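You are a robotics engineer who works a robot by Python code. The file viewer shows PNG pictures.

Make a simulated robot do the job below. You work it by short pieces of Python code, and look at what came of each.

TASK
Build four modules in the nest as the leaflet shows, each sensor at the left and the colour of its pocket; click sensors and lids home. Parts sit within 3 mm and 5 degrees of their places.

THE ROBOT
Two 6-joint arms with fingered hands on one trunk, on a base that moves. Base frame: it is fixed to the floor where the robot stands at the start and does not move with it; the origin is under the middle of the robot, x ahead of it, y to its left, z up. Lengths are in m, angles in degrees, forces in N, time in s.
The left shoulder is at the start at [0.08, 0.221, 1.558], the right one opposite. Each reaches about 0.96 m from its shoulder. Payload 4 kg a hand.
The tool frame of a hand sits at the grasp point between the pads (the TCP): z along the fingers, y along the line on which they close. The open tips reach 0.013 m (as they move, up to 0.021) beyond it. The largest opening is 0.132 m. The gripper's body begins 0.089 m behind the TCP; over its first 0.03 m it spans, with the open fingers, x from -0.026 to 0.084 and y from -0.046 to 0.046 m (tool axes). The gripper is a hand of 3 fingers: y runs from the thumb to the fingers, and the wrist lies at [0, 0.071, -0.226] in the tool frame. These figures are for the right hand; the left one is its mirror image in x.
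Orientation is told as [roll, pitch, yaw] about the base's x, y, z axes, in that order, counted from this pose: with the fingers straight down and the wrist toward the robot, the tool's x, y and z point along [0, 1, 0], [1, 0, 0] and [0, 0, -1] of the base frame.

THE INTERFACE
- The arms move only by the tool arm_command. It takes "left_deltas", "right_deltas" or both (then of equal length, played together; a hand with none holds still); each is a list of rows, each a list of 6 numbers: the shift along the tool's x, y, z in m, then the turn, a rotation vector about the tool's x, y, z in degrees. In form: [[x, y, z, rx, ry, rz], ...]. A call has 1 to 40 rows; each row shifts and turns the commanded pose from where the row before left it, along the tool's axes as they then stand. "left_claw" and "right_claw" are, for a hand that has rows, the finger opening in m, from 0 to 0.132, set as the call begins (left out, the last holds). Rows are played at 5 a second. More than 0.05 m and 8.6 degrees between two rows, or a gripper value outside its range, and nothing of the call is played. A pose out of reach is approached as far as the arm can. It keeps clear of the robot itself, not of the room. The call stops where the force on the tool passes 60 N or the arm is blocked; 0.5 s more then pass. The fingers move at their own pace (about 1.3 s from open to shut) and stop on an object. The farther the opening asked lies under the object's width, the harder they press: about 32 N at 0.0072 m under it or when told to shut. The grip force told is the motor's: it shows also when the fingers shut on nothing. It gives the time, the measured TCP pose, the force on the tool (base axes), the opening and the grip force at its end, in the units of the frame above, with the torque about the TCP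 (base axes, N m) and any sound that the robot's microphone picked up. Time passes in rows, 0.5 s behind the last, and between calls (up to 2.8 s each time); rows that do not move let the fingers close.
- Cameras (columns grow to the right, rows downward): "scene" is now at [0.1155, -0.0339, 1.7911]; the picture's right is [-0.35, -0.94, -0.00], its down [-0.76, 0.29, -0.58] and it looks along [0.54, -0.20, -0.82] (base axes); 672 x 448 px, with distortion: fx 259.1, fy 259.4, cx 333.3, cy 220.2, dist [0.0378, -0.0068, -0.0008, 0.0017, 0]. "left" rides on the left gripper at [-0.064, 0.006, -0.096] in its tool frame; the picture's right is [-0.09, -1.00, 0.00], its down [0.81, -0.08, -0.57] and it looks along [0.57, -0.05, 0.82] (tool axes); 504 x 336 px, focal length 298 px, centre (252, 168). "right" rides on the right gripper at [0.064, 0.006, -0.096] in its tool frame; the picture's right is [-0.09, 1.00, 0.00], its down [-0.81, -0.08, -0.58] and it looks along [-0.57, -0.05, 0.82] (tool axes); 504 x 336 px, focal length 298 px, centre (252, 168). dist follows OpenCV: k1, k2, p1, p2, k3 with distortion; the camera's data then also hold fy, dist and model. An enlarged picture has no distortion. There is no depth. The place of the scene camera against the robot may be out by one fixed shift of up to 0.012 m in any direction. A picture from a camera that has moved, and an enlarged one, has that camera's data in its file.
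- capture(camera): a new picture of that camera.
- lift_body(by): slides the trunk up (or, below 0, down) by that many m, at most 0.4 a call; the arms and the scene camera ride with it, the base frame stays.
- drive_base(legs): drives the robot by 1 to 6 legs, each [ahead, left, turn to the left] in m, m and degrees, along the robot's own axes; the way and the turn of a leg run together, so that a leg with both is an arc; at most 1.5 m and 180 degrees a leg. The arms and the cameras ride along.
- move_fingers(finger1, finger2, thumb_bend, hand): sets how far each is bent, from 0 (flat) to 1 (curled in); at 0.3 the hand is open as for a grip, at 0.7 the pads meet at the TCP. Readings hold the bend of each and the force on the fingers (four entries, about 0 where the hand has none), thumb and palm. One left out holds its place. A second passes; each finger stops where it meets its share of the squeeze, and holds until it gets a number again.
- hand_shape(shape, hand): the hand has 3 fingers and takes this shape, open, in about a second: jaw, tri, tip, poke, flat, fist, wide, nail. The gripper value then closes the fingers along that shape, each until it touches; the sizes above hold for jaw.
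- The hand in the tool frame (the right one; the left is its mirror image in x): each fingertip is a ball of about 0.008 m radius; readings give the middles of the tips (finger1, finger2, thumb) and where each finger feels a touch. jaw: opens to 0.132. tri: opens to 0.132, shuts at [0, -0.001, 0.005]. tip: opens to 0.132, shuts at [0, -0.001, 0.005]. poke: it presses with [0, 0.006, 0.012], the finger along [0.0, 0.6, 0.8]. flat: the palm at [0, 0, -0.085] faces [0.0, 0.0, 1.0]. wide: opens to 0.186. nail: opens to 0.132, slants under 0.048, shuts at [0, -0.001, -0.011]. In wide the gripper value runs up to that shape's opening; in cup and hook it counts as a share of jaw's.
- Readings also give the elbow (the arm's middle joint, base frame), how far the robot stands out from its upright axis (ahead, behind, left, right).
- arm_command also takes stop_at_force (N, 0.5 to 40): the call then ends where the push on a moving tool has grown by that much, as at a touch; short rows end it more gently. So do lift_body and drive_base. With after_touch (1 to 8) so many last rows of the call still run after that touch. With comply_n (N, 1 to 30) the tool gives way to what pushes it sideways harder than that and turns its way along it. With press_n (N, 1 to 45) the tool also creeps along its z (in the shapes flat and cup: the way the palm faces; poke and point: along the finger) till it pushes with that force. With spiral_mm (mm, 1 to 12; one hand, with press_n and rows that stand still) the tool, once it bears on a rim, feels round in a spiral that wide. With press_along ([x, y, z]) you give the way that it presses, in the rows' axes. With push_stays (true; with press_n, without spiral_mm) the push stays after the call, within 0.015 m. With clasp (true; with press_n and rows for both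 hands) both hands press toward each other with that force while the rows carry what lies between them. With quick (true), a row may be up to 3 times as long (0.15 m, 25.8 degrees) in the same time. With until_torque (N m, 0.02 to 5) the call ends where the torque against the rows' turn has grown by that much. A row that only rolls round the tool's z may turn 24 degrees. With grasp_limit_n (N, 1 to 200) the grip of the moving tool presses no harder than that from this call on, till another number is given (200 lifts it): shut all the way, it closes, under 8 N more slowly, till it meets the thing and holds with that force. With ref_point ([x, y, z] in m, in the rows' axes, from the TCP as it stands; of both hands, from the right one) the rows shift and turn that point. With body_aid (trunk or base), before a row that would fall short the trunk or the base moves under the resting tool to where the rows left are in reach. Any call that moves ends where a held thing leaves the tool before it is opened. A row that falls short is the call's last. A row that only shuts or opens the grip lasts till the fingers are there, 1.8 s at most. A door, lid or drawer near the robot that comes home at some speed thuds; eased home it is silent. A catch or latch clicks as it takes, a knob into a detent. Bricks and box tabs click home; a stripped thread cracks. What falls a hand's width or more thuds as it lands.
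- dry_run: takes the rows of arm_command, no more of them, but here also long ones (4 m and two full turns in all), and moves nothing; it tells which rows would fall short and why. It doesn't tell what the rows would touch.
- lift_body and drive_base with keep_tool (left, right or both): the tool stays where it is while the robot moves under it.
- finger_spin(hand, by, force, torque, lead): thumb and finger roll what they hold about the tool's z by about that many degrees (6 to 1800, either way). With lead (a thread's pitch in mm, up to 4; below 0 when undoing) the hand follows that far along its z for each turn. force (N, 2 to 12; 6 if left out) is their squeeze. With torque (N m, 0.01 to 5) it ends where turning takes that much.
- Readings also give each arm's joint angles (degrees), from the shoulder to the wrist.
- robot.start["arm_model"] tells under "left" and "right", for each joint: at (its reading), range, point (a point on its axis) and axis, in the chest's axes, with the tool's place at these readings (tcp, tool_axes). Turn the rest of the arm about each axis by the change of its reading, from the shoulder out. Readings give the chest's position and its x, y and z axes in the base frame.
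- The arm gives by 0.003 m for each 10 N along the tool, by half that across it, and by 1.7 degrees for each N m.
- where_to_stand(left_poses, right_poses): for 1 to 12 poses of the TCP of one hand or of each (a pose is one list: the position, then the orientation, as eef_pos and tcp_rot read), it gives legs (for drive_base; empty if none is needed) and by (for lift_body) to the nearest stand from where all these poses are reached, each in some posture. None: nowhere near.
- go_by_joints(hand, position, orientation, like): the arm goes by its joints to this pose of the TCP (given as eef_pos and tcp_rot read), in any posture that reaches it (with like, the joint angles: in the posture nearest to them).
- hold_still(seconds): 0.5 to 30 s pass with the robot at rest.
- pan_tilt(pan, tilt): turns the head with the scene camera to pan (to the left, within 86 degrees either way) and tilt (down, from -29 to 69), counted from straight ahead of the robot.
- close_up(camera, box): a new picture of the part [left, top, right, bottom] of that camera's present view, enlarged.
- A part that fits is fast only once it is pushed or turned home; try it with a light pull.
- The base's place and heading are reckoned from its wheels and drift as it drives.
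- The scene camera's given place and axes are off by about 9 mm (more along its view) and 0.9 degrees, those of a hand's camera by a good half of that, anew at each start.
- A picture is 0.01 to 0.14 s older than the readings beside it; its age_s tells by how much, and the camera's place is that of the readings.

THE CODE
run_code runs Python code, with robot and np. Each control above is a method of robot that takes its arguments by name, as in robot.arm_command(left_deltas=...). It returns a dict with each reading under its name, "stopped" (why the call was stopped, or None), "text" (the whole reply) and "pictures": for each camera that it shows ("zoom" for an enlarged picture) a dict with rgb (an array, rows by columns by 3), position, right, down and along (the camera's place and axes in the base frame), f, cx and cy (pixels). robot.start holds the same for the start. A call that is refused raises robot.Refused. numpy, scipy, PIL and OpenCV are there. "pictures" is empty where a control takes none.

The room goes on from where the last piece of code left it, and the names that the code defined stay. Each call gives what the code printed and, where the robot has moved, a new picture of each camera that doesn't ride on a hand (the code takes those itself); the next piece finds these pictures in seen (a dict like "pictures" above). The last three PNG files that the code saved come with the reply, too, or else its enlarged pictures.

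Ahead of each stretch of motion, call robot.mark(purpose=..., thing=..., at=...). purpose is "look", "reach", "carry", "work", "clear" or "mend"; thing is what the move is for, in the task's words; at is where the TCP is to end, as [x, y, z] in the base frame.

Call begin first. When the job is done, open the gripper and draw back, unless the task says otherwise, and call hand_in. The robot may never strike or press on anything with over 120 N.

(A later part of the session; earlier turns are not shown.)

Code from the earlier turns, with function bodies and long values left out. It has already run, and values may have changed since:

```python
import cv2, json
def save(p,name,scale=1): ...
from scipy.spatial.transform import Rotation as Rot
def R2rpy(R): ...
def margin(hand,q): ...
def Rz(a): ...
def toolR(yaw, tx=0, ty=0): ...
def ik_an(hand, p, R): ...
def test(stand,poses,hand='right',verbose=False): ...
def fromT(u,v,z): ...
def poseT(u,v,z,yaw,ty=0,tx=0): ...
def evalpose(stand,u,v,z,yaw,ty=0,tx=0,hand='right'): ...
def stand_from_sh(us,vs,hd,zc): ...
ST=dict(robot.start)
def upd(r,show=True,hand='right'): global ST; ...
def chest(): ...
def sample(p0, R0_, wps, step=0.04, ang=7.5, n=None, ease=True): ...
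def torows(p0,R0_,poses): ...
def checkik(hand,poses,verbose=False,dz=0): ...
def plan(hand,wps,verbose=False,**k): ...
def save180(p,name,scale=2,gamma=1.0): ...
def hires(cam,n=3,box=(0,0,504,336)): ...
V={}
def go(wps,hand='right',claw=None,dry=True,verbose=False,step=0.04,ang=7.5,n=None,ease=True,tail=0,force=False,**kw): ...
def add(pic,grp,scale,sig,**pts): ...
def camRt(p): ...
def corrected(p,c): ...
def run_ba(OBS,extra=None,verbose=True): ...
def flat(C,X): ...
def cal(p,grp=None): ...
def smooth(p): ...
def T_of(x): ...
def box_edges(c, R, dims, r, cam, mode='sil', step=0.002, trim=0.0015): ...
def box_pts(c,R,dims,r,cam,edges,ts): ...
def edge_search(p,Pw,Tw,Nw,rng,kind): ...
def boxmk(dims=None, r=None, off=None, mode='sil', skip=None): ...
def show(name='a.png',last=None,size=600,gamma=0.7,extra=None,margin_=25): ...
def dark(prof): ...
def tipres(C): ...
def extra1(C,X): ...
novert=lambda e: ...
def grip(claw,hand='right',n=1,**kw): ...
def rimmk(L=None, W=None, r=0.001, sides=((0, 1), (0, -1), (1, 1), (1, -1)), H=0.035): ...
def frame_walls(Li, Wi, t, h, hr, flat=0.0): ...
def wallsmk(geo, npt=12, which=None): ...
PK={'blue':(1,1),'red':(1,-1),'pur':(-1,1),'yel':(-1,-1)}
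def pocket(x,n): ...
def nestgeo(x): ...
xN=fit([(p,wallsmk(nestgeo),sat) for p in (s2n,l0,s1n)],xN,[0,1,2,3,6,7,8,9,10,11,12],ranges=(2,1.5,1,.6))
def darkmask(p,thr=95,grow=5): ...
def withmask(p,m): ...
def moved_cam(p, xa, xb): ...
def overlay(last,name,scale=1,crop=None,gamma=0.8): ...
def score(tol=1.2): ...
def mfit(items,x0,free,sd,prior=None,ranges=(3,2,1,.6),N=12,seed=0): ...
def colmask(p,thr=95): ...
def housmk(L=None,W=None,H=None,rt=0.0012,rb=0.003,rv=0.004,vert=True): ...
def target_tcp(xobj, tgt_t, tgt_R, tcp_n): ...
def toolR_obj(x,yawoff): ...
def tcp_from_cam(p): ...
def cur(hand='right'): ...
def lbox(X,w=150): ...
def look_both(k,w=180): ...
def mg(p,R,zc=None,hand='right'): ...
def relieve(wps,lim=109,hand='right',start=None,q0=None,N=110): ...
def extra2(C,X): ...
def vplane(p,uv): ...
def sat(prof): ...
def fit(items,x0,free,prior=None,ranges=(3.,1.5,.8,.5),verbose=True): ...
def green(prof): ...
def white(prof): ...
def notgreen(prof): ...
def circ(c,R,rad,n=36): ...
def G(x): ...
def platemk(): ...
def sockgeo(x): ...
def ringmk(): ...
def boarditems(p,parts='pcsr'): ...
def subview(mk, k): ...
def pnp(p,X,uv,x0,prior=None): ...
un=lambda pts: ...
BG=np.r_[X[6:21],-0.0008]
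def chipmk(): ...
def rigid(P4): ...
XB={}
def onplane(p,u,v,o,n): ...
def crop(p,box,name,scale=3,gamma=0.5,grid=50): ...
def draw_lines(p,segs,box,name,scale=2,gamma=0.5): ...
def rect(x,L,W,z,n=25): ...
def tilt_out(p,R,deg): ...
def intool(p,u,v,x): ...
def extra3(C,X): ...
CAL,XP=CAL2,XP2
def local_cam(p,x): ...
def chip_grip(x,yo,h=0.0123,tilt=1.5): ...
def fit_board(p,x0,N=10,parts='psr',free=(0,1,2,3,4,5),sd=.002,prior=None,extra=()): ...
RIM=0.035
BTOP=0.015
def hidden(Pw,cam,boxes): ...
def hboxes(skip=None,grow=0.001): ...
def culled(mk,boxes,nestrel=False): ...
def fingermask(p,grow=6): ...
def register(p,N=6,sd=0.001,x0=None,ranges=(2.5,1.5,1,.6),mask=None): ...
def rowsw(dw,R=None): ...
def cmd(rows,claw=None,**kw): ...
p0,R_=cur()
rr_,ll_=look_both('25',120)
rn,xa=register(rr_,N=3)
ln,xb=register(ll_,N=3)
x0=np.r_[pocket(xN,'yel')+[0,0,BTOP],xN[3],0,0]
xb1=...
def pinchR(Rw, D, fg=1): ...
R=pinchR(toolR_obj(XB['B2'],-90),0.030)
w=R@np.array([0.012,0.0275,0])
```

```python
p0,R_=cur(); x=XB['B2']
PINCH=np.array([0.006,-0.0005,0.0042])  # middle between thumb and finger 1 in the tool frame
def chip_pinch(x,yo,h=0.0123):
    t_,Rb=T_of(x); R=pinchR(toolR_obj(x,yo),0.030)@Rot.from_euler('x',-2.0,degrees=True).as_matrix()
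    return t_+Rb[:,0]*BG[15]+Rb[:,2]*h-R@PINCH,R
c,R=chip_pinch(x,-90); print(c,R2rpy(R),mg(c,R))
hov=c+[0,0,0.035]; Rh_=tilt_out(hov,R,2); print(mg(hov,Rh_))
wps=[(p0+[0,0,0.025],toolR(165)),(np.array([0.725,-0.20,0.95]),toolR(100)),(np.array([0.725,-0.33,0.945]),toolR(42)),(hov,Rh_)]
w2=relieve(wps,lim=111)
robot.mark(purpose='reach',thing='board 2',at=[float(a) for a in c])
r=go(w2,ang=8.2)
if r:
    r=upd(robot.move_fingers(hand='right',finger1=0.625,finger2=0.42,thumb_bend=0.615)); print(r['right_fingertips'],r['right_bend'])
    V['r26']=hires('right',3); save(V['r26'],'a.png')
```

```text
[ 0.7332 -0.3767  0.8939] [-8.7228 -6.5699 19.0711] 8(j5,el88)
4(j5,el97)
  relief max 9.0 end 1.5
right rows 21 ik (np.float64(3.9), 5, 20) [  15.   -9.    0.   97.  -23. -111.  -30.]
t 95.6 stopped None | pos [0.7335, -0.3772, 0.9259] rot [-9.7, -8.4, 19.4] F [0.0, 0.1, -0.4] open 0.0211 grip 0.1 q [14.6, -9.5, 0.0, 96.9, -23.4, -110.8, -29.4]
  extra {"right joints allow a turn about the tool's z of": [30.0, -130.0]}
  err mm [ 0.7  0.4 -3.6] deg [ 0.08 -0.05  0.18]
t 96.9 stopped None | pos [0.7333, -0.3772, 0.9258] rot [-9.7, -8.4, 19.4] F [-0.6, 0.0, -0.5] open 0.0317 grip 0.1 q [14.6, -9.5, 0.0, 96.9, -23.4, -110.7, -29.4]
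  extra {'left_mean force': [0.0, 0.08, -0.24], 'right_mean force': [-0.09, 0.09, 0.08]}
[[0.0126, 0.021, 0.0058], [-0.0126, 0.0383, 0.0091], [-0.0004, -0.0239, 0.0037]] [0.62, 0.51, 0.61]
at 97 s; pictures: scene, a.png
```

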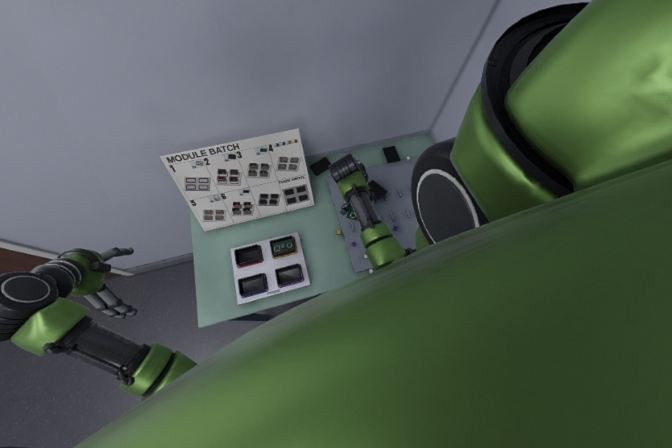

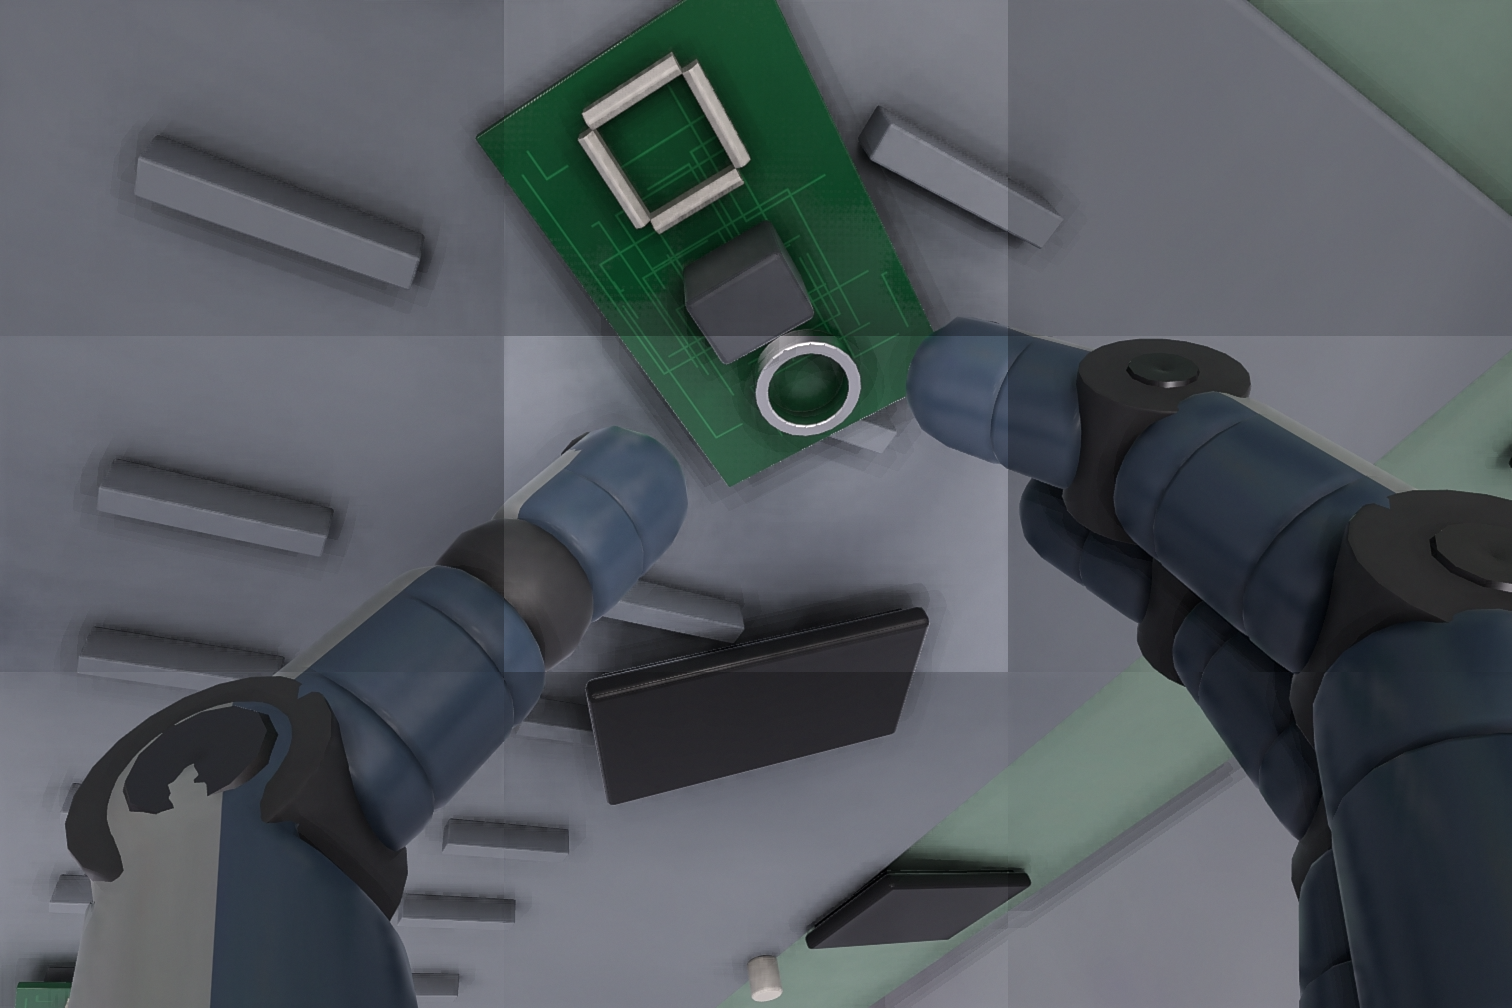

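```python
import re
def tips_now():
    t=robot.dry_run(right_deltas=[[0.]*6])['text']; m=re.search(r'right fingertips.*?: (\[\[.*\]\])',t); P_=np.array(json.loads(m.group(1))); p_,R_=cur(); return np.round((P_-p_)@R_*1000,1)
print(tips_now()); print(ST['text'][-900:])
r26=cal(V['r26']); x=fit_board(r26,XB['B2'],N=4,sd=.001,parts='psr'); print(x); show('a.png',size=450); XB['B2']=x
```

```text
[[  9.8  20.5   5.7]
 [-14.1  38.    8.3]
 [ -1.5 -24.3   3. ]]
0.5, -4.7, 0.0, 129.4, 24.9, -92.2, 147.6]
left_elbow: [0.4185, 0.1691, 1.2088]
right_eef_pos: [0.7333, -0.3772, 0.9258]
right_tcp_rot: [-9.7, -8.4, 19.4]
right_force: [-0.6, 0.0, -0.5]
right_mean force: [-0.09, 0.09, 0.08]
right_moment: [0.02, -0.01, 0.01]
right_opening: 0.0317
right_finger_force: 0.1
right_shape: fingers
right_bend: [0.62, 0.51, 0.61]
right_finger forces: [0.1, 0.0, 0.0, 0.0, 0.1, 0.1]
right_fingertips: [[0.0126, 0.021, 0.0058], [-0.0126, 0.0383, 0.0091], [-0.0004, -0.0239, 0.0037]]
right_joint angles: [14.6, -9.5, 0.0, 96.9, -23.4, -110.7, -29.4]
right_elbow: [0.4237, -0.2689, 1.2099]
trunk travel left (down, up): [-0.838, 0.002]
robot x, y, heading: [0.3495, -0.0581, 4.7]
stands out: [0.522, 0.29, 0.394, 0.371]
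chest position: [0.3511, -0.0582, 1.5865]
chest axes: [[0.9972, 0.0747, -0.0014], [-0.0747, 0.9972, 0.0], [0.0013, 0.0001, 1.0]]
head pan, tilt: [-35.1, 68.7]
  best 165
   n 88/104 med|e| 0.41px in1px 0.81 px/mm 6.2
   n 45/56 med|e| 0.29px in1px 1.00 px/mm 6.8
   n 48/48 med|e| 0.17px in1px 1.00 px/mm 5.8
   sd [0.08 0.15 0.31 0.15 0.58 0.39]
[  0.7318  -0.3717   0.8749 131.9399   0.1073   8.473 ]
at 97 s; pictures: scene, a.png
```

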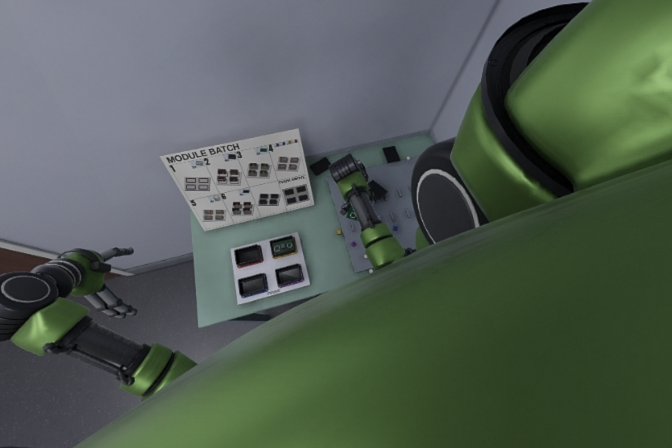

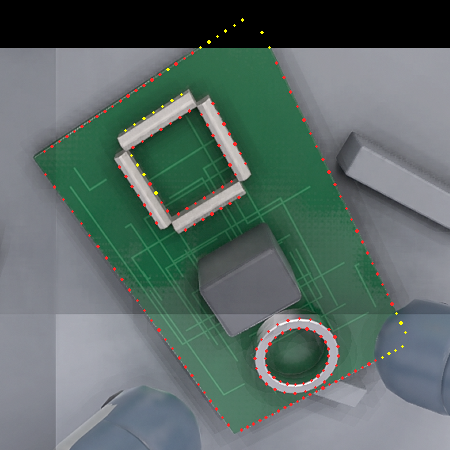

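```python
r=upd(robot.move_fingers(hand='right',finger2=0.28)); print(r['right_fingertips'],r['right_bend'])
V['r27']=hires('right',1); save(V['r27'],'a.png',1.5)
```

```text
t 98.4 stopped None | pos [0.7333, -0.3772, 0.9258] rot [-9.7, -8.4, 19.4] F [0.1, 0.5, -0.6] open 0.0317 grip 0.2 q [14.6, -9.5, 0.0, 96.9, -23.4, -110.7, -29.4]
  extra {'left_mean force': [0.07, -0.23, 0.01], 'right_mean force': [0.04, -0.08, -0.1]}
[[0.0126, 0.021, 0.0058], [-0.0119, 0.0626, 0.0069], [-0.0004, -0.0239, 0.0037]] [0.62, 0.36, 0.61]
at 98 s; pictures: scene, a.png
```

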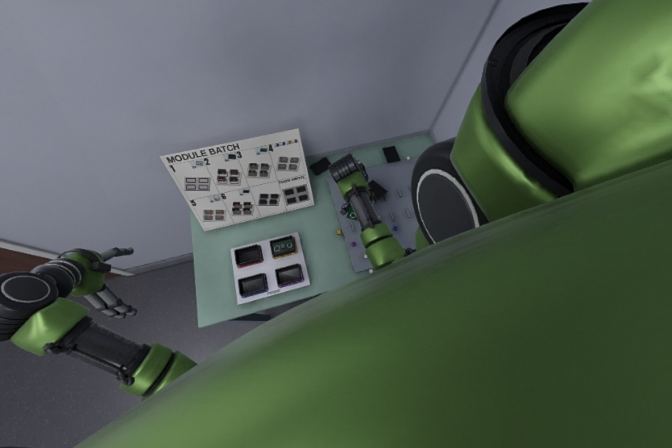

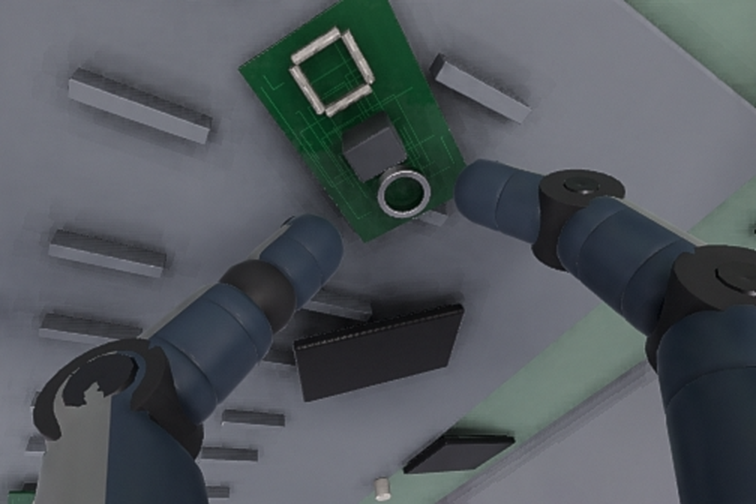

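```python
c,R=chip_pinch(XB['B2'],-90,0.012)
go([(c-R[:,2]*0.012,R),(c,R)],step=0.012)
print(ST['right_fingertips'],ST['right_bend'])
V['r28']=hires('right',3); r28=cal(V['r28']); x=fit_board(r28,XB['B2'],N=4,sd=.001,parts='psr',prior={4:(0,.7),5:(8.6,.7)}); print(x); show('a.png',size=600)
def tips_in(x,p):
    p_,R_=p['tcp']; t_,Rb=T_of(x); return np.round((p_+np.array(ST['right_fingertips'])@R_.T-t_)@Rb*1000,1)
print(tips_in(x,r28))
```

```text
right rows 5 ik (np.float64(4.5), 5, 1) [  15.   -6.    0.   87.  -23. -109.  -28.]
t 99.8 stopped None | pos [0.7331, -0.3786, 0.8935] rot [-7.8, -5.2, 18.6] F [0.4, 0.2, 0.1] open 0.0317 grip 0.1 q [14.7, -6.3, 0.0, 88.1, -22.8, -109.0, -28.2]
  extra {"right joints allow a turn about the tool's z of": [200.0, -130.0]}
  err mm [ 0.7 -0.7  1.5] deg [ 0.06 -0.11 -0.23]
[[0.0126, 0.021, 0.0058], [-0.0115, 0.0766, 0.0048], [-0.0004, -0.0239, 0.0037]] [0.62, 0.28, 0.61]
  best 168
   n 81/104 med|e| 0.46px in1px 0.67 px/mm 7.3
   n 56/56 med|e| 0.39px in1px 1.00 px/mm 8.2
   n 47/48 med|e| 0.24px in1px 1.00 px/mm 6.9
   sd [0.08 0.15 0.24 0.15 0.41 0.29]
[  0.7324  -0.3723   0.876  131.8162  -0.0285   8.4181]
[[ -3.8 -22.4  11.6]
 [-48.2 -63.6  14.6]
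 [  2.4  24.   12.2]]
at 100 s; pictures: scene, a.png
```

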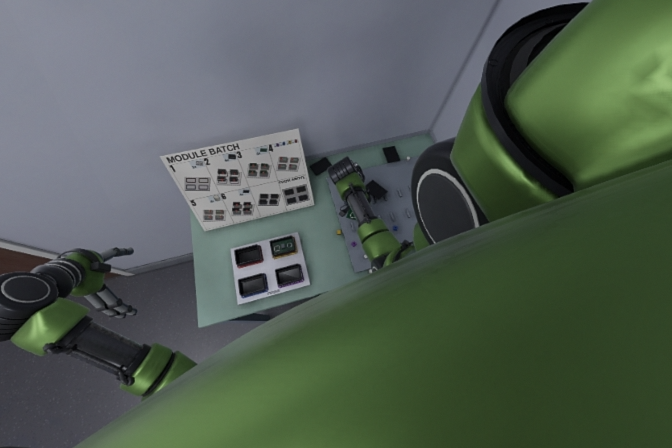

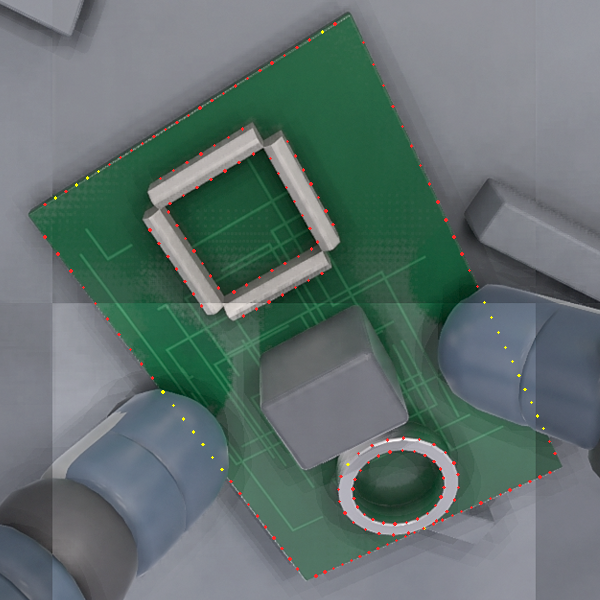

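```python
XB['B2']=x
def fingers(**k):
    r=upd(robot.move_fingers(hand='right',**k)); print('  tips',r['right_fingertips'],'bend',r['right_bend'],'ff',r['right_finger forces']); return r
fingers(finger1=0.70,thumb_bend=0.70)
V['r29']=hires('right',3); r29=cal(V['r29']); x=fit_board(r29,XB['B2'],N=6,sd=.001,parts='psr',prior={4:(0,2),5:(8.6,2)}); print(x); show('a.png',size=600); print(tips_in(x,r29))
```

```text
t 101.1 stopped None | pos [0.733, -0.3771, 0.8921] rot [-7.8, -5.2, 18.6] F [0.2, -0.5, 0.1] open 0.0139 grip 5.3 q [14.6, -6.2, 0.0, 88.0, -22.8, -109.0, -28.1]
  extra {'left_mean force': [0.01, -0.16, -0.22], 'right_mean force': [-0.51, -0.11, 1.21], 'right_touch': [[0.0093, 0.009, 0.0072], None, [0.0024, -0.0074, 0.0077]]}
  tips [[0.0127, 0.014, 0.0063], [-0.0115, 0.0766, 0.0048], [-0.0003, -0.0129, 0.0055]] bend [0.65, 0.28, 0.69] ff [4.7, 0.0, 0.1, 0.0, 5.5, 0.0]
  best 150
   n 72/104 med|e| 0.59px in1px 0.75 px/mm 7.3
   n 56/56 med|e| 0.45px in1px 0.64 px/mm 8.2
   n 47/48 med|e| 0.27px in1px 1.00 px/mm 6.9
   sd [0.09 0.17 0.27 0.16 0.54 0.34]
[  0.7339  -0.3721   0.8743 133.5562   1.125    7.755 ]
[[  0.8 -14.4  10.8]
 [-47.9 -60.4  15.7]
 [  0.6  15.5  10.1]]
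at 101 s; pictures: scene, a.png
```

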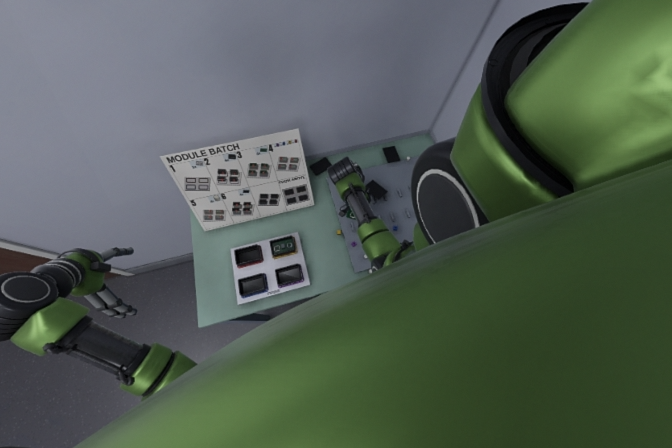

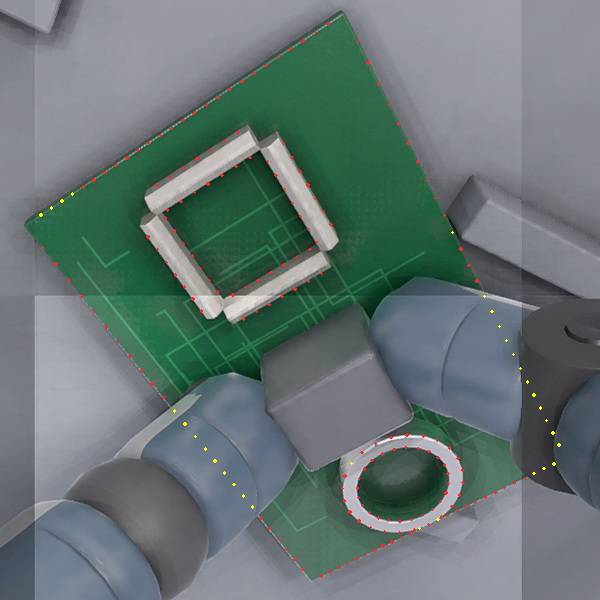

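```python
def inhand(x,p):
    p_,R_=p['tcp']; t_,Rb=T_of(x); return R_.T@(t_-p_),R_.T@Rb
def pose_from(p,INH,key='tcp'):
    p_,R_=p[key]; e=Rot.from_matrix(R_@INH[1]).as_euler('xyz',degrees=True); return np.r_[p_+R_@INH[0],e[2],e[0],e[1]]
INH=inhand(x,r29); BTOP=0.0145
def board_hover(n):
    Rt=Rz(xN[3])@INH[1].T; return pocket(xN,n)+[0,0,RIM+0.002+0.012]-Rt@INH[0],Rt
pt,Rt=board_hover('pur'); print(pt,R2rpy(Rt)); p0,R_=cur()
robot.mark(purpose='carry',thing='board 2 into the purple housing',at=[float(pt[0]),float(pt[1]),0.914])
wps=[(p0+[0,0.002,0.03],R_),(np.array([0.70,-0.25,0.955]),toolR(-10)),(pt+[0.005,-0.035,0.012],Rt),(pt,Rt)]
w2=relieve(wps,lim=111); r=go(w2,step=0.035)
def measure_board(k,n):
    global rn,ln,xb1,rr_,ll_
    rr_,ll_=look_both(k,180)
    rn,xa=register(rr_,N=4); ln,xb=register(ll_,N=3)
    xb1=fit_board(rn,pose_from(rn,INH,'tcp_n'),N=6,sd=.001,extra=[ln]); show('a.png',size=550)
    print(xb1,'from pocket',(xb1[:3]-pocket(xN,n))*1000,'in tool',rn['tcp_n'][1].T@(xb1[:3]-rn['tcp_n'][0])*1000)
if r: print(ST['right_finger forces']); measure_board('30','pur'); save(V['r30'],'b.png',0.6)
```

```text
[ 0.6316 -0.0479  0.9415] [ -0.1477  -3.0981 -40.8185]
  relief max 19.5 end 0.0
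right rows 14 ik (np.float64(4.5), 5, 5) [-34. -13.   0. 102.  36. -96.  81.]
t 104.6 stopped None | pos [0.6313, -0.0489, 0.9416] rot [-0.3, -3.1, -40.4] F [-0.1, -0.4, -0.8] open 0.0133 grip 6.7 q [-34.9, -12.7, 0.0, 102.4, 36.2, -96.1, 81.6]
  extra {'right_touch': [[0.0086, 0.0119, 0.0073], None, [0.0013, -0.0036, 0.0062]], "right joints allow a turn about the tool's z of": [80.0, -30.0]}
  err mm [-1.6 -1.2  0.4] deg [-0.34 -0.02  0.48]
[6.2, 0.0, 0.1, 0.1, 6.8, 0.0]
  best 41
   n 41/160 med|e| 0.23px in1px 1.00 px/mm 7.6
   sd [0.24 0.33 0.75 0.21 0.2  0.2 ]
  nest seen at [-1.47  0.01 -0.48] [-0.03  0.02 -0.03]
  best 94
   n 109/251 med|e| 0.25px in1px 0.86 px/mm 3.3
   sd [0.19 0.66 0.65 0.11 0.14 0.2 ]
  nest seen at [ 0.56 -0.68  0.63] [0.01 0.01 0.01]
  best 274
   n 76/104 med|e| 0.76px in1px 0.62 px/mm 7.4
   n 51/56 med|e| 0.42px in1px 0.96 px/mm 8.3
   n 47/48 med|e| 0.39px in1px 0.94 px/mm 6.9
   n 66/104 med|e| 0.70px in1px 0.76 px/mm 3.4
   n 54/56 med|e| 0.35px in1px 1.00 px/mm 3.5
   n 28/48 med|e| 0.46px in1px 0.82 px/mm 3.3
   sd [0.06 0.08 0.13 0.14 0.5  0.16]
[ 0.6388 -0.0471  0.9269 76.5144  2.9722 -1.8577] from pocket [ 2.1379 -2.4825 50.7043] in tool [ 6.3582  3.3138 15.686 ]
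at 105 s; pictures: scene, a.png, b.png
```

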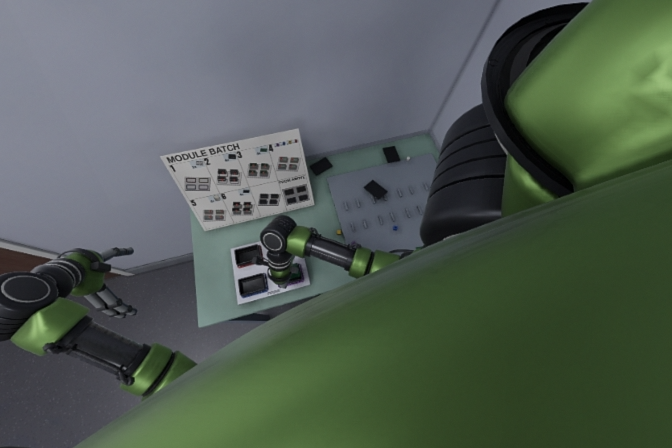

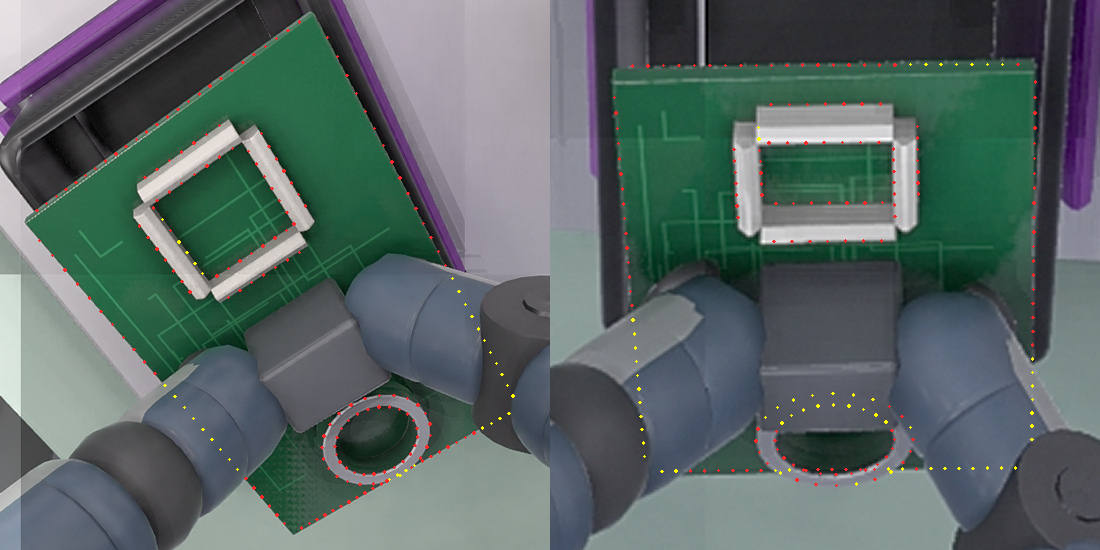

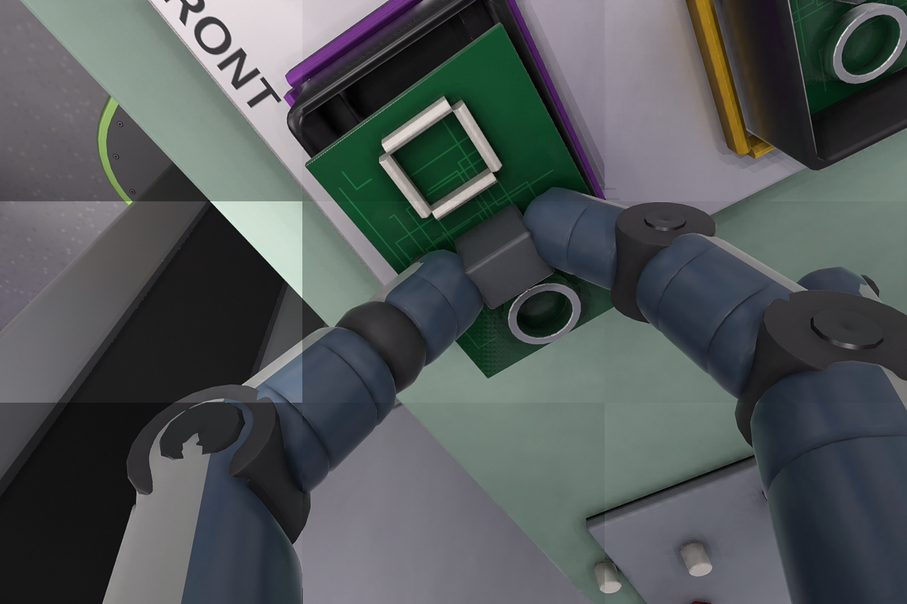

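```python
def lower_board(n,off=(0,0)):
    global pt,Rt
    seat=pocket(xN,n)+[off[0],off[1],BTOP]
    pt,Rt=target_tcp(xb1,seat,Rz(xN[3]),rn['tcp_n']); print(pt,R2rpy(Rt))
    go([(pt+[0,0,0.027],Rt),(pt+[0,0,-0.002],Rt)],step=0.004,ease=False,stop_at_force=1.5)
    print('above seat',(cur()[0]-pt)*1000,ST['right_fingertips'],ST['right_finger forces'],ST['right_bend'])
lower_board('pur',(0.0004,0.0004))
INH=inhand(xb1,{'tcp':rn['tcp_n']})
rr_,ll_=look_both('31',120); save(V['r31'],'b.png',0.7); save(V['l31'],'c.png',0.7)
```

```text
[ 0.6276 -0.0452  0.9055] [ -0.7091  -6.8201 -42.2768]
right rows 10 ik (np.float64(20.2), 5, 0) [-38. -12.   0.  96.  33. -88.  82.]
t 107.1 stopped stopped in row 10 (right hand): the force on the tool changed by as much as was asked; the commanded pose now lies on the row's line, as far along as the tool got | pos [0.6293, -0.0452, 0.9145] rot [-0.6, -6.8, -42.7] F [1.8, -2.9, 3.1] open 0.0139 grip 7.0 q [-38.4, -12.5, 0.0, 98.0, 33.0, -89.1, 84.0]
  extra {'right_touch': [[0.0119, 0.016, 0.007], None, [0.0002, -0.0128, 0.0046]], "right joints allow a turn about the tool's z of": [70.0, -50.0], 'stopped in row 10 (right hand)': "the force on the tool changed by as much as was asked; the commanded pose now lies on the row's line, as far along as the tool got"}
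  err mm [ 0.8 -0.2 12. ] deg [ 0.14 -0.21 -0.39]
above seat [ 0.7565 -0.1863  9.9881] [[0.0118, 0.0162, 0.0077], [-0.0115, 0.0766, 0.0048], [0.0, -0.0099, 0.004]] [5.5, 0.0, 0.0, 0.1, 9.4, 0.0] [0.64, 0.28, 0.69]
at 107 s; pictures: scene, b.png, c.png
```

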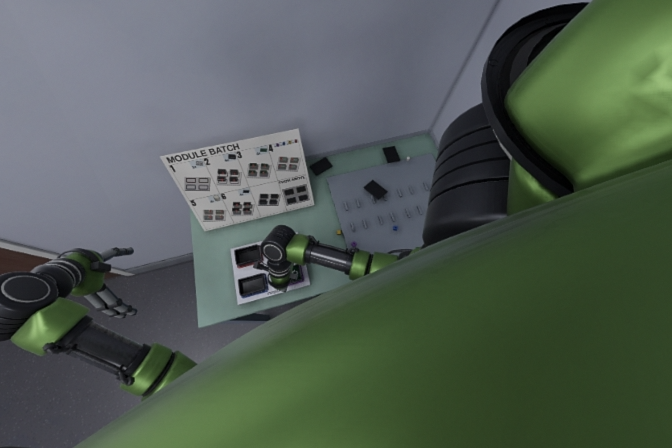

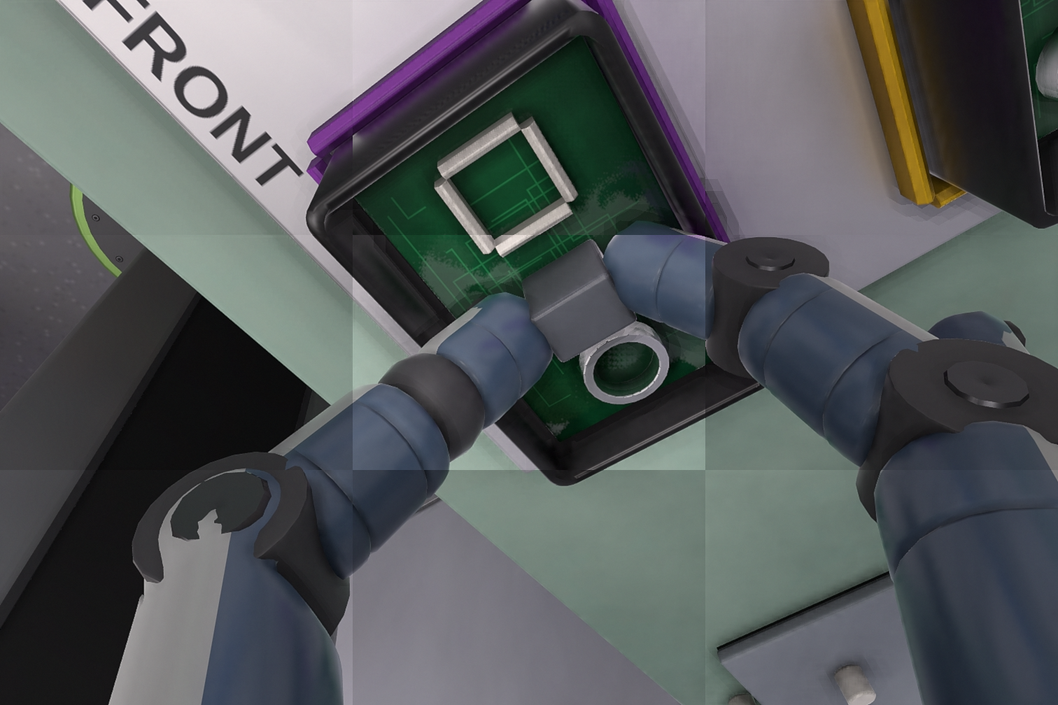

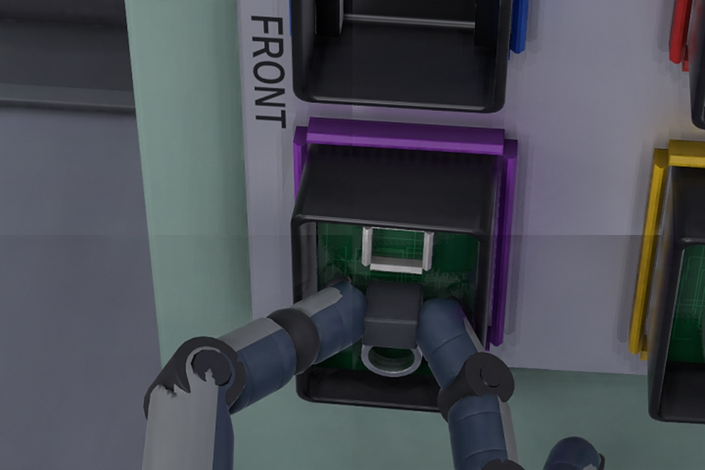

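```python
p0,R_=cur(); robot.mark(purpose='clear',thing='board 2',at=[float(p0[0]),float(p0[1]),0.94])
fingers(finger1=0.626)
def check_board(k,n):
    global rn,ln
    rr_,ll_=look_both(k,120); rn,xa=register(rr_,N=3); ln,xb=register(ll_,N=2)
    x0=np.r_[pocket(xN,n)+[0,0,BTOP],xN[3],0,0]
    x=mfit(boarditems(rn,'src')+boarditems(ln,'rc'),x0,[0,1,2,3,4,5],{0:.001,1:.001,3:1},prior={4:(0,2),5:(0,2),2:(x0[2],.002)},N=8,ranges=(2,1.2,.8,.5)); print(x,(x[:3]-pocket(xN,n))*1000); show('a.png',size=500); return x
XBN={'yel':np.array([0.7366,-0.073,0.8906,74.49,0,0])}
XBN['pur']=check_board('32','pur')
```

```text
t 108.4 stopped None | pos [0.6285, -0.0438, 0.914] rot [-0.5, -6.7, -42.6] F [0.6, -0.1, 2.0] open 0.0157 grip 3.0 q [-38.5, -12.4, 0.0, 98.0, 33.1, -89.1, 84.0]
  extra {'left_mean force': [-0.02, 0.01, -0.22], 'right_mean force': [0.83, -0.4, 1.69], 'right_touch': [[0.0136, 0.0219, 0.0086], None, [-0.0014, -0.0129, 0.0046]]}
  tips [[0.0122, 0.0189, 0.0072], [-0.0115, 0.0766, 0.0048], [0.0003, -0.0084, 0.0022]] bend [0.63, 0.28, 0.69] ff [3.0, 0.0, 0.1, 0.0, 3.6, 0.1]
  best 27
   n 27/120 med|e| 0.06px in1px 1.00 px/mm 9.3
   sd [0.5  0.4  0.97 0.23 0.2  0.2 ]
  nest seen at [ 0.06  2.23 -0.13] [-0.04 -0.   -0.  ]
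  best 71
   n 92/251 med|e| 0.33px in1px 0.77 px/mm 5.0
   sd [0.2  0.66 0.66 0.13 0.17 0.2 ]
  nest seen at [-1.98  0.48  0.61] [-0.03 -0.    0.01]
  best 43
   n 25/56 med|e| 0.15px in1px 0.76 px/mm 7.7
   n 8/48 med|e| 0.86px in1px 0.50 px/mm 6.5
   n 8/42 med|e| 0.36px in1px 1.00 px/mm 7.3
   n 3/48 med|e| 0.61px in1px 1.00 px/mm 4.7
   n 10/42 med|e| 0.82px in1px 0.70 px/mm 4.9
   sd [0.17 0.3  0.64 0.4  1.09 0.88]
[ 0.6376 -0.0429  0.8904 74.6452  0.3551  0.4423] [ 0.9233  1.7427 14.1828]
at 108 s; pictures: scene, a.png
```

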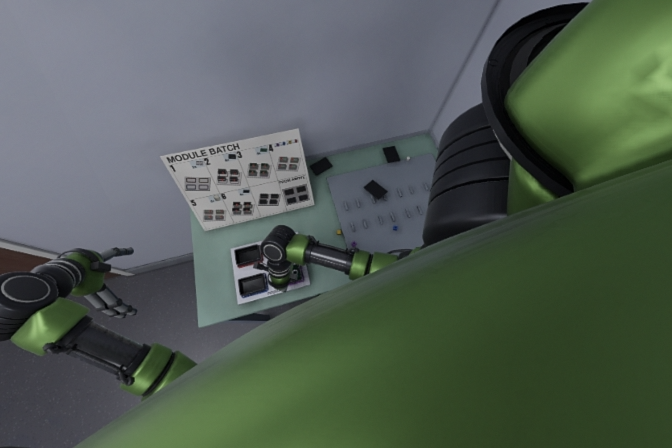

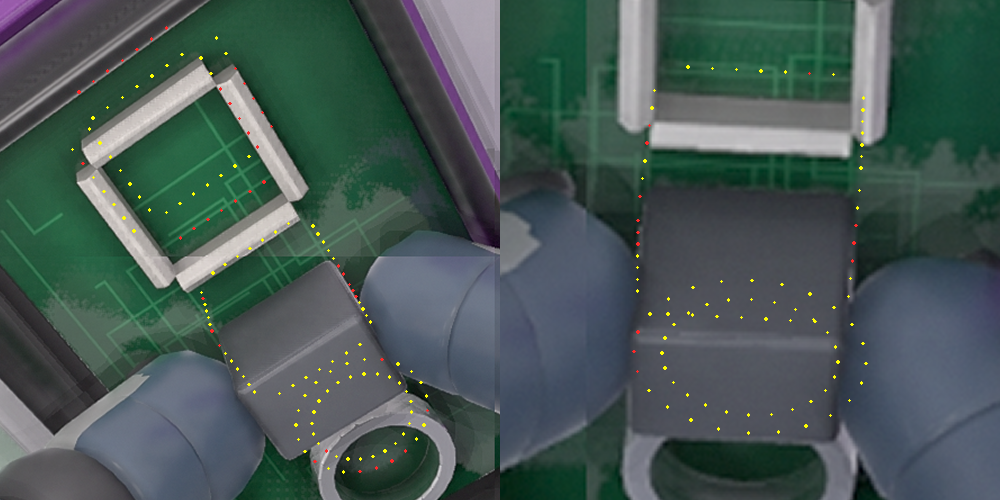

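```python
fingers(finger1=0.62,thumb_bend=0.668)
XBN['pur']=check_board('33','pur')
```

```text
t 109.8 stopped None | pos [0.6287, -0.0449, 0.9145] rot [-0.4, -6.8, -42.8] F [2.5, -3.1, 5.1] open 0.0169 grip 4.2 q [-38.4, -12.5, 0.0, 98.2, 33.0, -89.2, 84.0]
  extra {'left_mean force': [0.02, -0.22, -0.13], 'right_mean force': [1.43, -1.38, 2.79], 'right_touch': [[0.0133, 0.023, 0.0095], None, [-0.0038, -0.02, 0.0046]]}
  tips [[0.0124, 0.0183, 0.0071], [-0.0115, 0.0766, 0.0048], [0.0006, -0.0121, 0.0032]] bend [0.64, 0.28, 0.67] ff [2.2, 0.1, 0.1, 0.0, 6.6, 0.0]
  best 27
   n 27/120 med|e| 0.06px in1px 1.00 px/mm 9.3
   sd [0.49 0.4  0.98 0.23 0.2  0.2 ]
  nest seen at [0.59 0.55 0.03] [-0.01 -0.    0.  ]
  best 73
   n 87/251 med|e| 0.30px in1px 0.84 px/mm 5.0
   sd [0.19 0.66 0.66 0.12 0.17 0.2 ]
  nest seen at [-1.91  0.53  0.6 ] [-0.03  0.01  0.01]
  best 48
   n 30/56 med|e| 0.75px in1px 0.77 px/mm 7.5
   n 8/48 med|e| 0.92px in1px 0.62 px/mm 6.4
   n 12/42 med|e| 1.07px in1px 0.25 px/mm 7.1
   n 11/48 med|e| 0.69px in1px 0.55 px/mm 4.7
   n 18/42 med|e| 0.47px in1px 0.72 px/mm 4.8
   sd [0.17 0.31 0.49 0.28 0.95 0.91]
[ 0.6353 -0.0467  0.8896 72.7789 -1.2147  0.2236] [-1.3931 -2.1433 13.4087]
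at 110 s; pictures: scene, a.png
```

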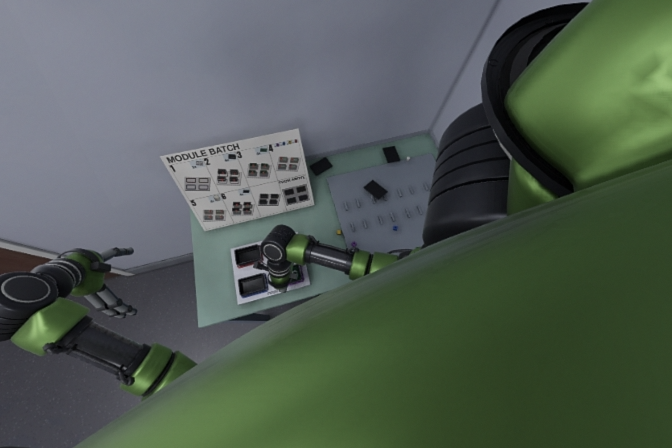

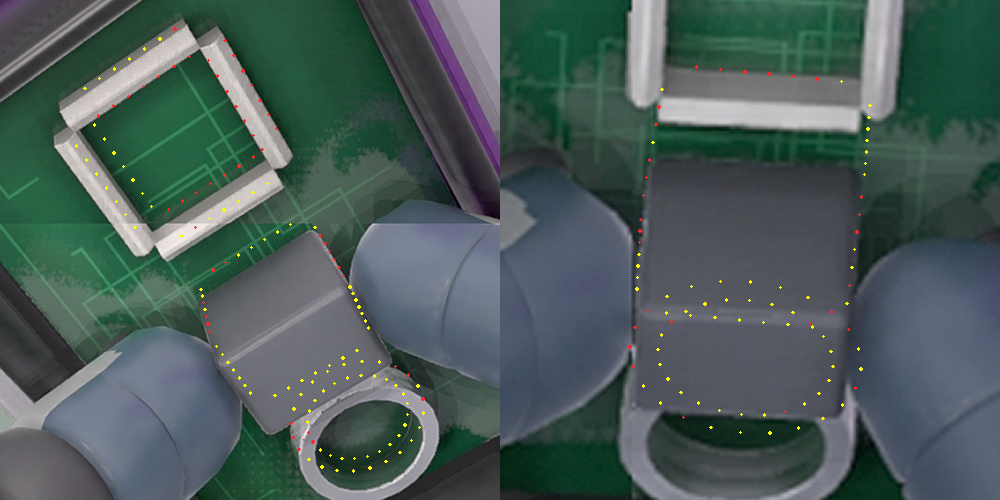

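```python
cmd(rowsw([[0,0,0.0015],[0,0,0.0015]]))
XBN['pur']=check_board('34','pur')
```

```text
t 110.7 stopped None | pos [0.63, -0.0462, 0.9166] rot [-0.4, -6.8, -42.8] F [1.5, -1.7, 2.0] open 0.0178 grip 4.5 q [-38.5, -12.6, 0.0, 98.6, 33.0, -89.4, 84.3]
  extra {'right_touch': [[0.0149, 0.0235, 0.0086], None, [-0.0046, -0.0216, 0.0061]], "right joints allow a turn about the tool's z of": [70.0, -40.0]}
  tips [[0.0119, 0.0173, 0.0066], [-0.0115, 0.0766, 0.0048], [0.0006, -0.0129, 0.0043]] ff [3.4, 0.0, 0.1, 0.1, 6.0, 0.0]
  best 27
   n 27/120 med|e| 0.06px in1px 1.00 px/mm 9.2
   sd [0.49 0.4  0.98 0.23 0.2  0.2 ]
  nest seen at [-1.43 -0.39 -0.12] [-0.01  0.   -0.01]
  best 68
   n 87/251 med|e| 0.34px in1px 0.79 px/mm 5.0
   sd [0.23 0.67 0.68 0.15 0.17 0.2 ]
  nest seen at [-1.96  0.6   0.57] [-0.02  0.    0.01]
  best 142
   n 49/56 med|e| 0.54px in1px 0.80 px/mm 7.7
   n 44/48 med|e| 0.45px in1px 0.89 px/mm 6.4
   n 29/42 med|e| 1.03px in1px 0.48 px/mm 7.2
   n 31/48 med|e| 0.95px in1px 0.58 px/mm 4.7
   n 27/42 med|e| 0.67px in1px 0.63 px/mm 4.9
   sd [0.1  0.16 0.28 0.19 0.75 0.4 ]
[ 0.6355 -0.0434  0.8916 72.9164 -1.472  -1.4776] [-1.1547  1.2265 15.3752]
at 111 s; pictures: scene, a.png
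```

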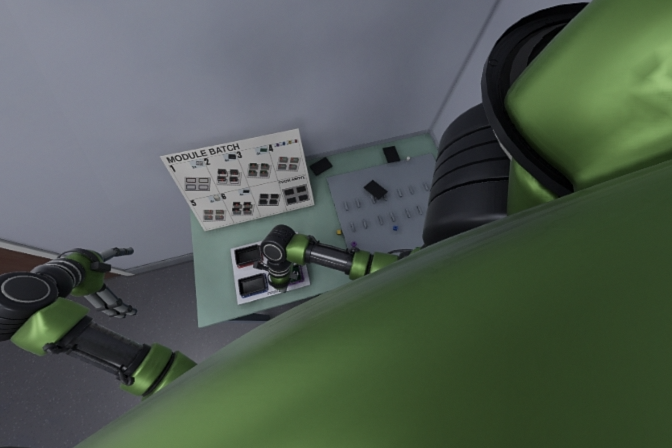

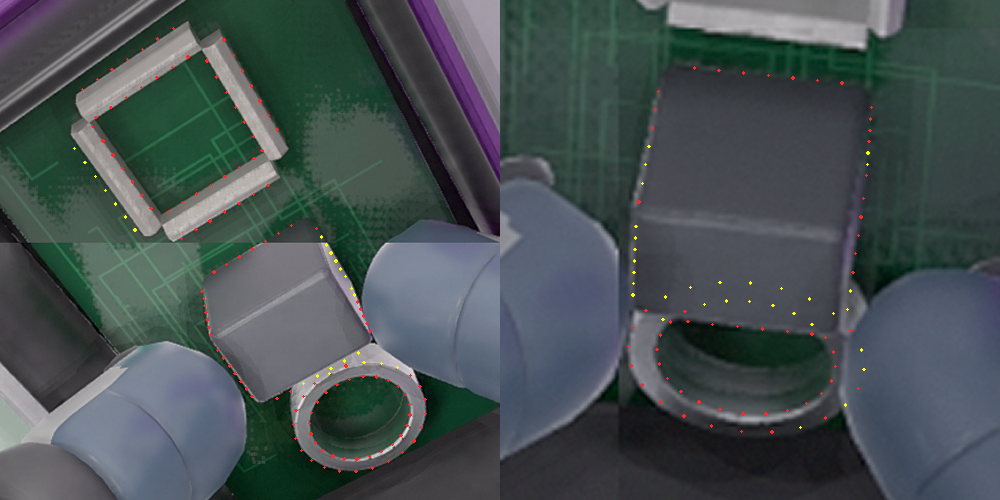

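```python
fingers(finger1=0.655,thumb_bend=0.688)
XBN['pur']=check_board('35','pur')
```

```text
t 112.1 stopped None | pos [0.6297, -0.0462, 0.9163] rot [-0.5, -6.8, -42.8] F [1.0, -1.5, 1.9] open 0.0171 grip 0.9 q [-38.4, -12.6, 0.0, 98.5, 33.0, -89.5, 84.2]
  extra {'left_mean force': [-0.13, -0.08, -0.15], 'right_mean force': [0.66, -0.53, 0.52], 'right_touch': [[0.0142, 0.024, 0.0076], None, [-0.0033, -0.0214, 0.0062]]}
  tips [[0.0125, 0.0162, 0.0051], [-0.0115, 0.0766, 0.0048], [0.0005, -0.0135, 0.0036]] bend [0.65, 0.28, 0.66] ff [0.4, 0.1, 0.1, 0.0, 1.5, 0.0]
  best 27
   n 27/120 med|e| 0.08px in1px 1.00 px/mm 9.2
   sd [0.49 0.4  0.98 0.23 0.2  0.2 ]
  nest seen at [-1.38 -0.38 -0.12] [-0.01  0.   -0.01]
  best 69
   n 86/251 med|e| 0.32px in1px 0.80 px/mm 5.0
   sd [0.21 0.68 0.68 0.14 0.17 0.2 ]
  nest seen at [-1.94  0.58  0.53] [-0.03  0.01  0.01]
  best 132
   n 53/56 med|e| 0.52px in1px 0.70 px/mm 7.7
   n 43/48 med|e| 0.47px in1px 0.84 px/mm 6.4
   n 29/42 med|e| 1.06px in1px 0.48 px/mm 7.2
   n 27/48 med|e| 1.17px in1px 0.48 px/mm 4.7
   n 31/42 med|e| 0.81px in1px 0.58 px/mm 4.9
   sd [0.11 0.17 0.3  0.2  0.73 0.41]
[ 0.6353 -0.0434  0.8919 72.9429 -2.3966 -1.3154] [-1.3426  1.187  15.6532]
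at 112 s; pictures: scene, a.png
```

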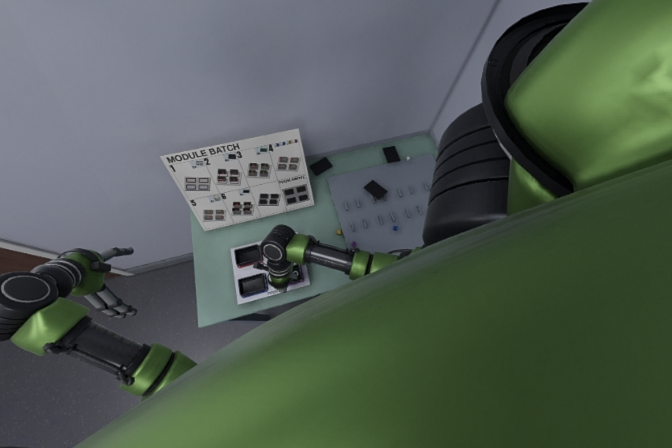

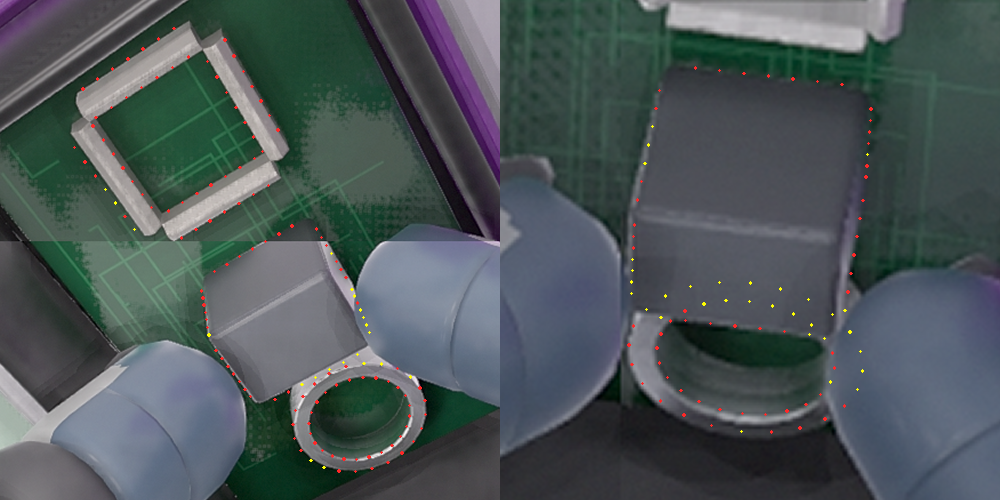

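```python
cmd(rowsw([[0,0,0.003],[0,0,0.006],[0,0,0.010]]))
V['r36']=hires('right',2); save(V['r36'],'b.png',0.7)
x=XB['B3'].copy(); x[2]=XP['B3FL'][2]-0.001; XB['B3']=x
def chip_grip(x,yo,h=0.013,tilt=0.0):
    t_,Rb=T_of(x); R=toolR_obj(x,yo); c=t_+Rb[:,0]*BG[15]-R[:,1]*0.002+Rb[:,2]*(h+0.0043)
    return c,R@Rot.from_euler('x',-tilt,degrees=True).as_matrix()
c,R=chip_grip(x,-90); hov=c+[0,0,0.022]; print(c,mg(c,R),mg(hov,R))
p0,R_=cur()
wps=[(p0+[0,-0.04,0.015],toolR(-38)),(np.array([0.64,-0.35,0.95]),toolR(-25)),(hov+[0.003,0.03,0.015],R),(hov,R)]
w2=relieve(wps,lim=111)
robot.mark(purpose='reach',thing='board 3',at=[float(a) for a in c])
r=go(w2,claw=0.026,step=0.045)
if r:
    print(r['right_fingertips'],r['right_shape']); V['r37']=hires('right',3); save(V['r37'],'a.png')
```

```text
t 112.9 stopped stopped in row 2 (right hand): the held thing left the tool; the commanded pose is now the measured one | pos [0.6298, -0.0465, 0.917] rot [-0.5, -6.8, -42.6] F [-0.5, 0.3, -0.6] open 0.0151 grip 0.3 q [-38.3, -12.6, 0.0, 98.6, 33.0, -89.6, 84.2]
  extra {"right joints allow a turn about the tool's z of": [70.0, -40.0], 'stopped in row 2 (right hand)': 'the held thing left the tool; the commanded pose is now the measured one'}
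  tips [[0.0125, 0.0162, 0.0051], [-0.0115, 0.0766, 0.0048], [0.0, -0.0109, 0.004]] ff [0.1, 0.1, 0.0, 0.0, 0.3, 0.0]
[ 0.5826 -0.6718  0.8966] 11(j5,el59) 7(j5,el65)
  relief max 19.5 end 0.0
right rows 17 ik (np.float64(5.5), 5, 10) [  68.   16.    0.   65.  -30. -108.  -51.]
right hand would fall short: row 8, 9, 10, 11, 12, 13, 14, 15, 16, 17 (row 8: the arm would meet the robot's body; short by 0.038 m and 3.0 degrees; another posture of the arm reaches the last pose; with body_aid the robot looks for a place from which the rows are in reach)
right fingertips at the last pose, as now bent (base frame): [[0.601, -0.664, 0.912], [0.652, -0.703, 0.912], [0.572, -0.668, 0.913]]
NOT MOVED
at 113 s; pictures: scene, b.png
```

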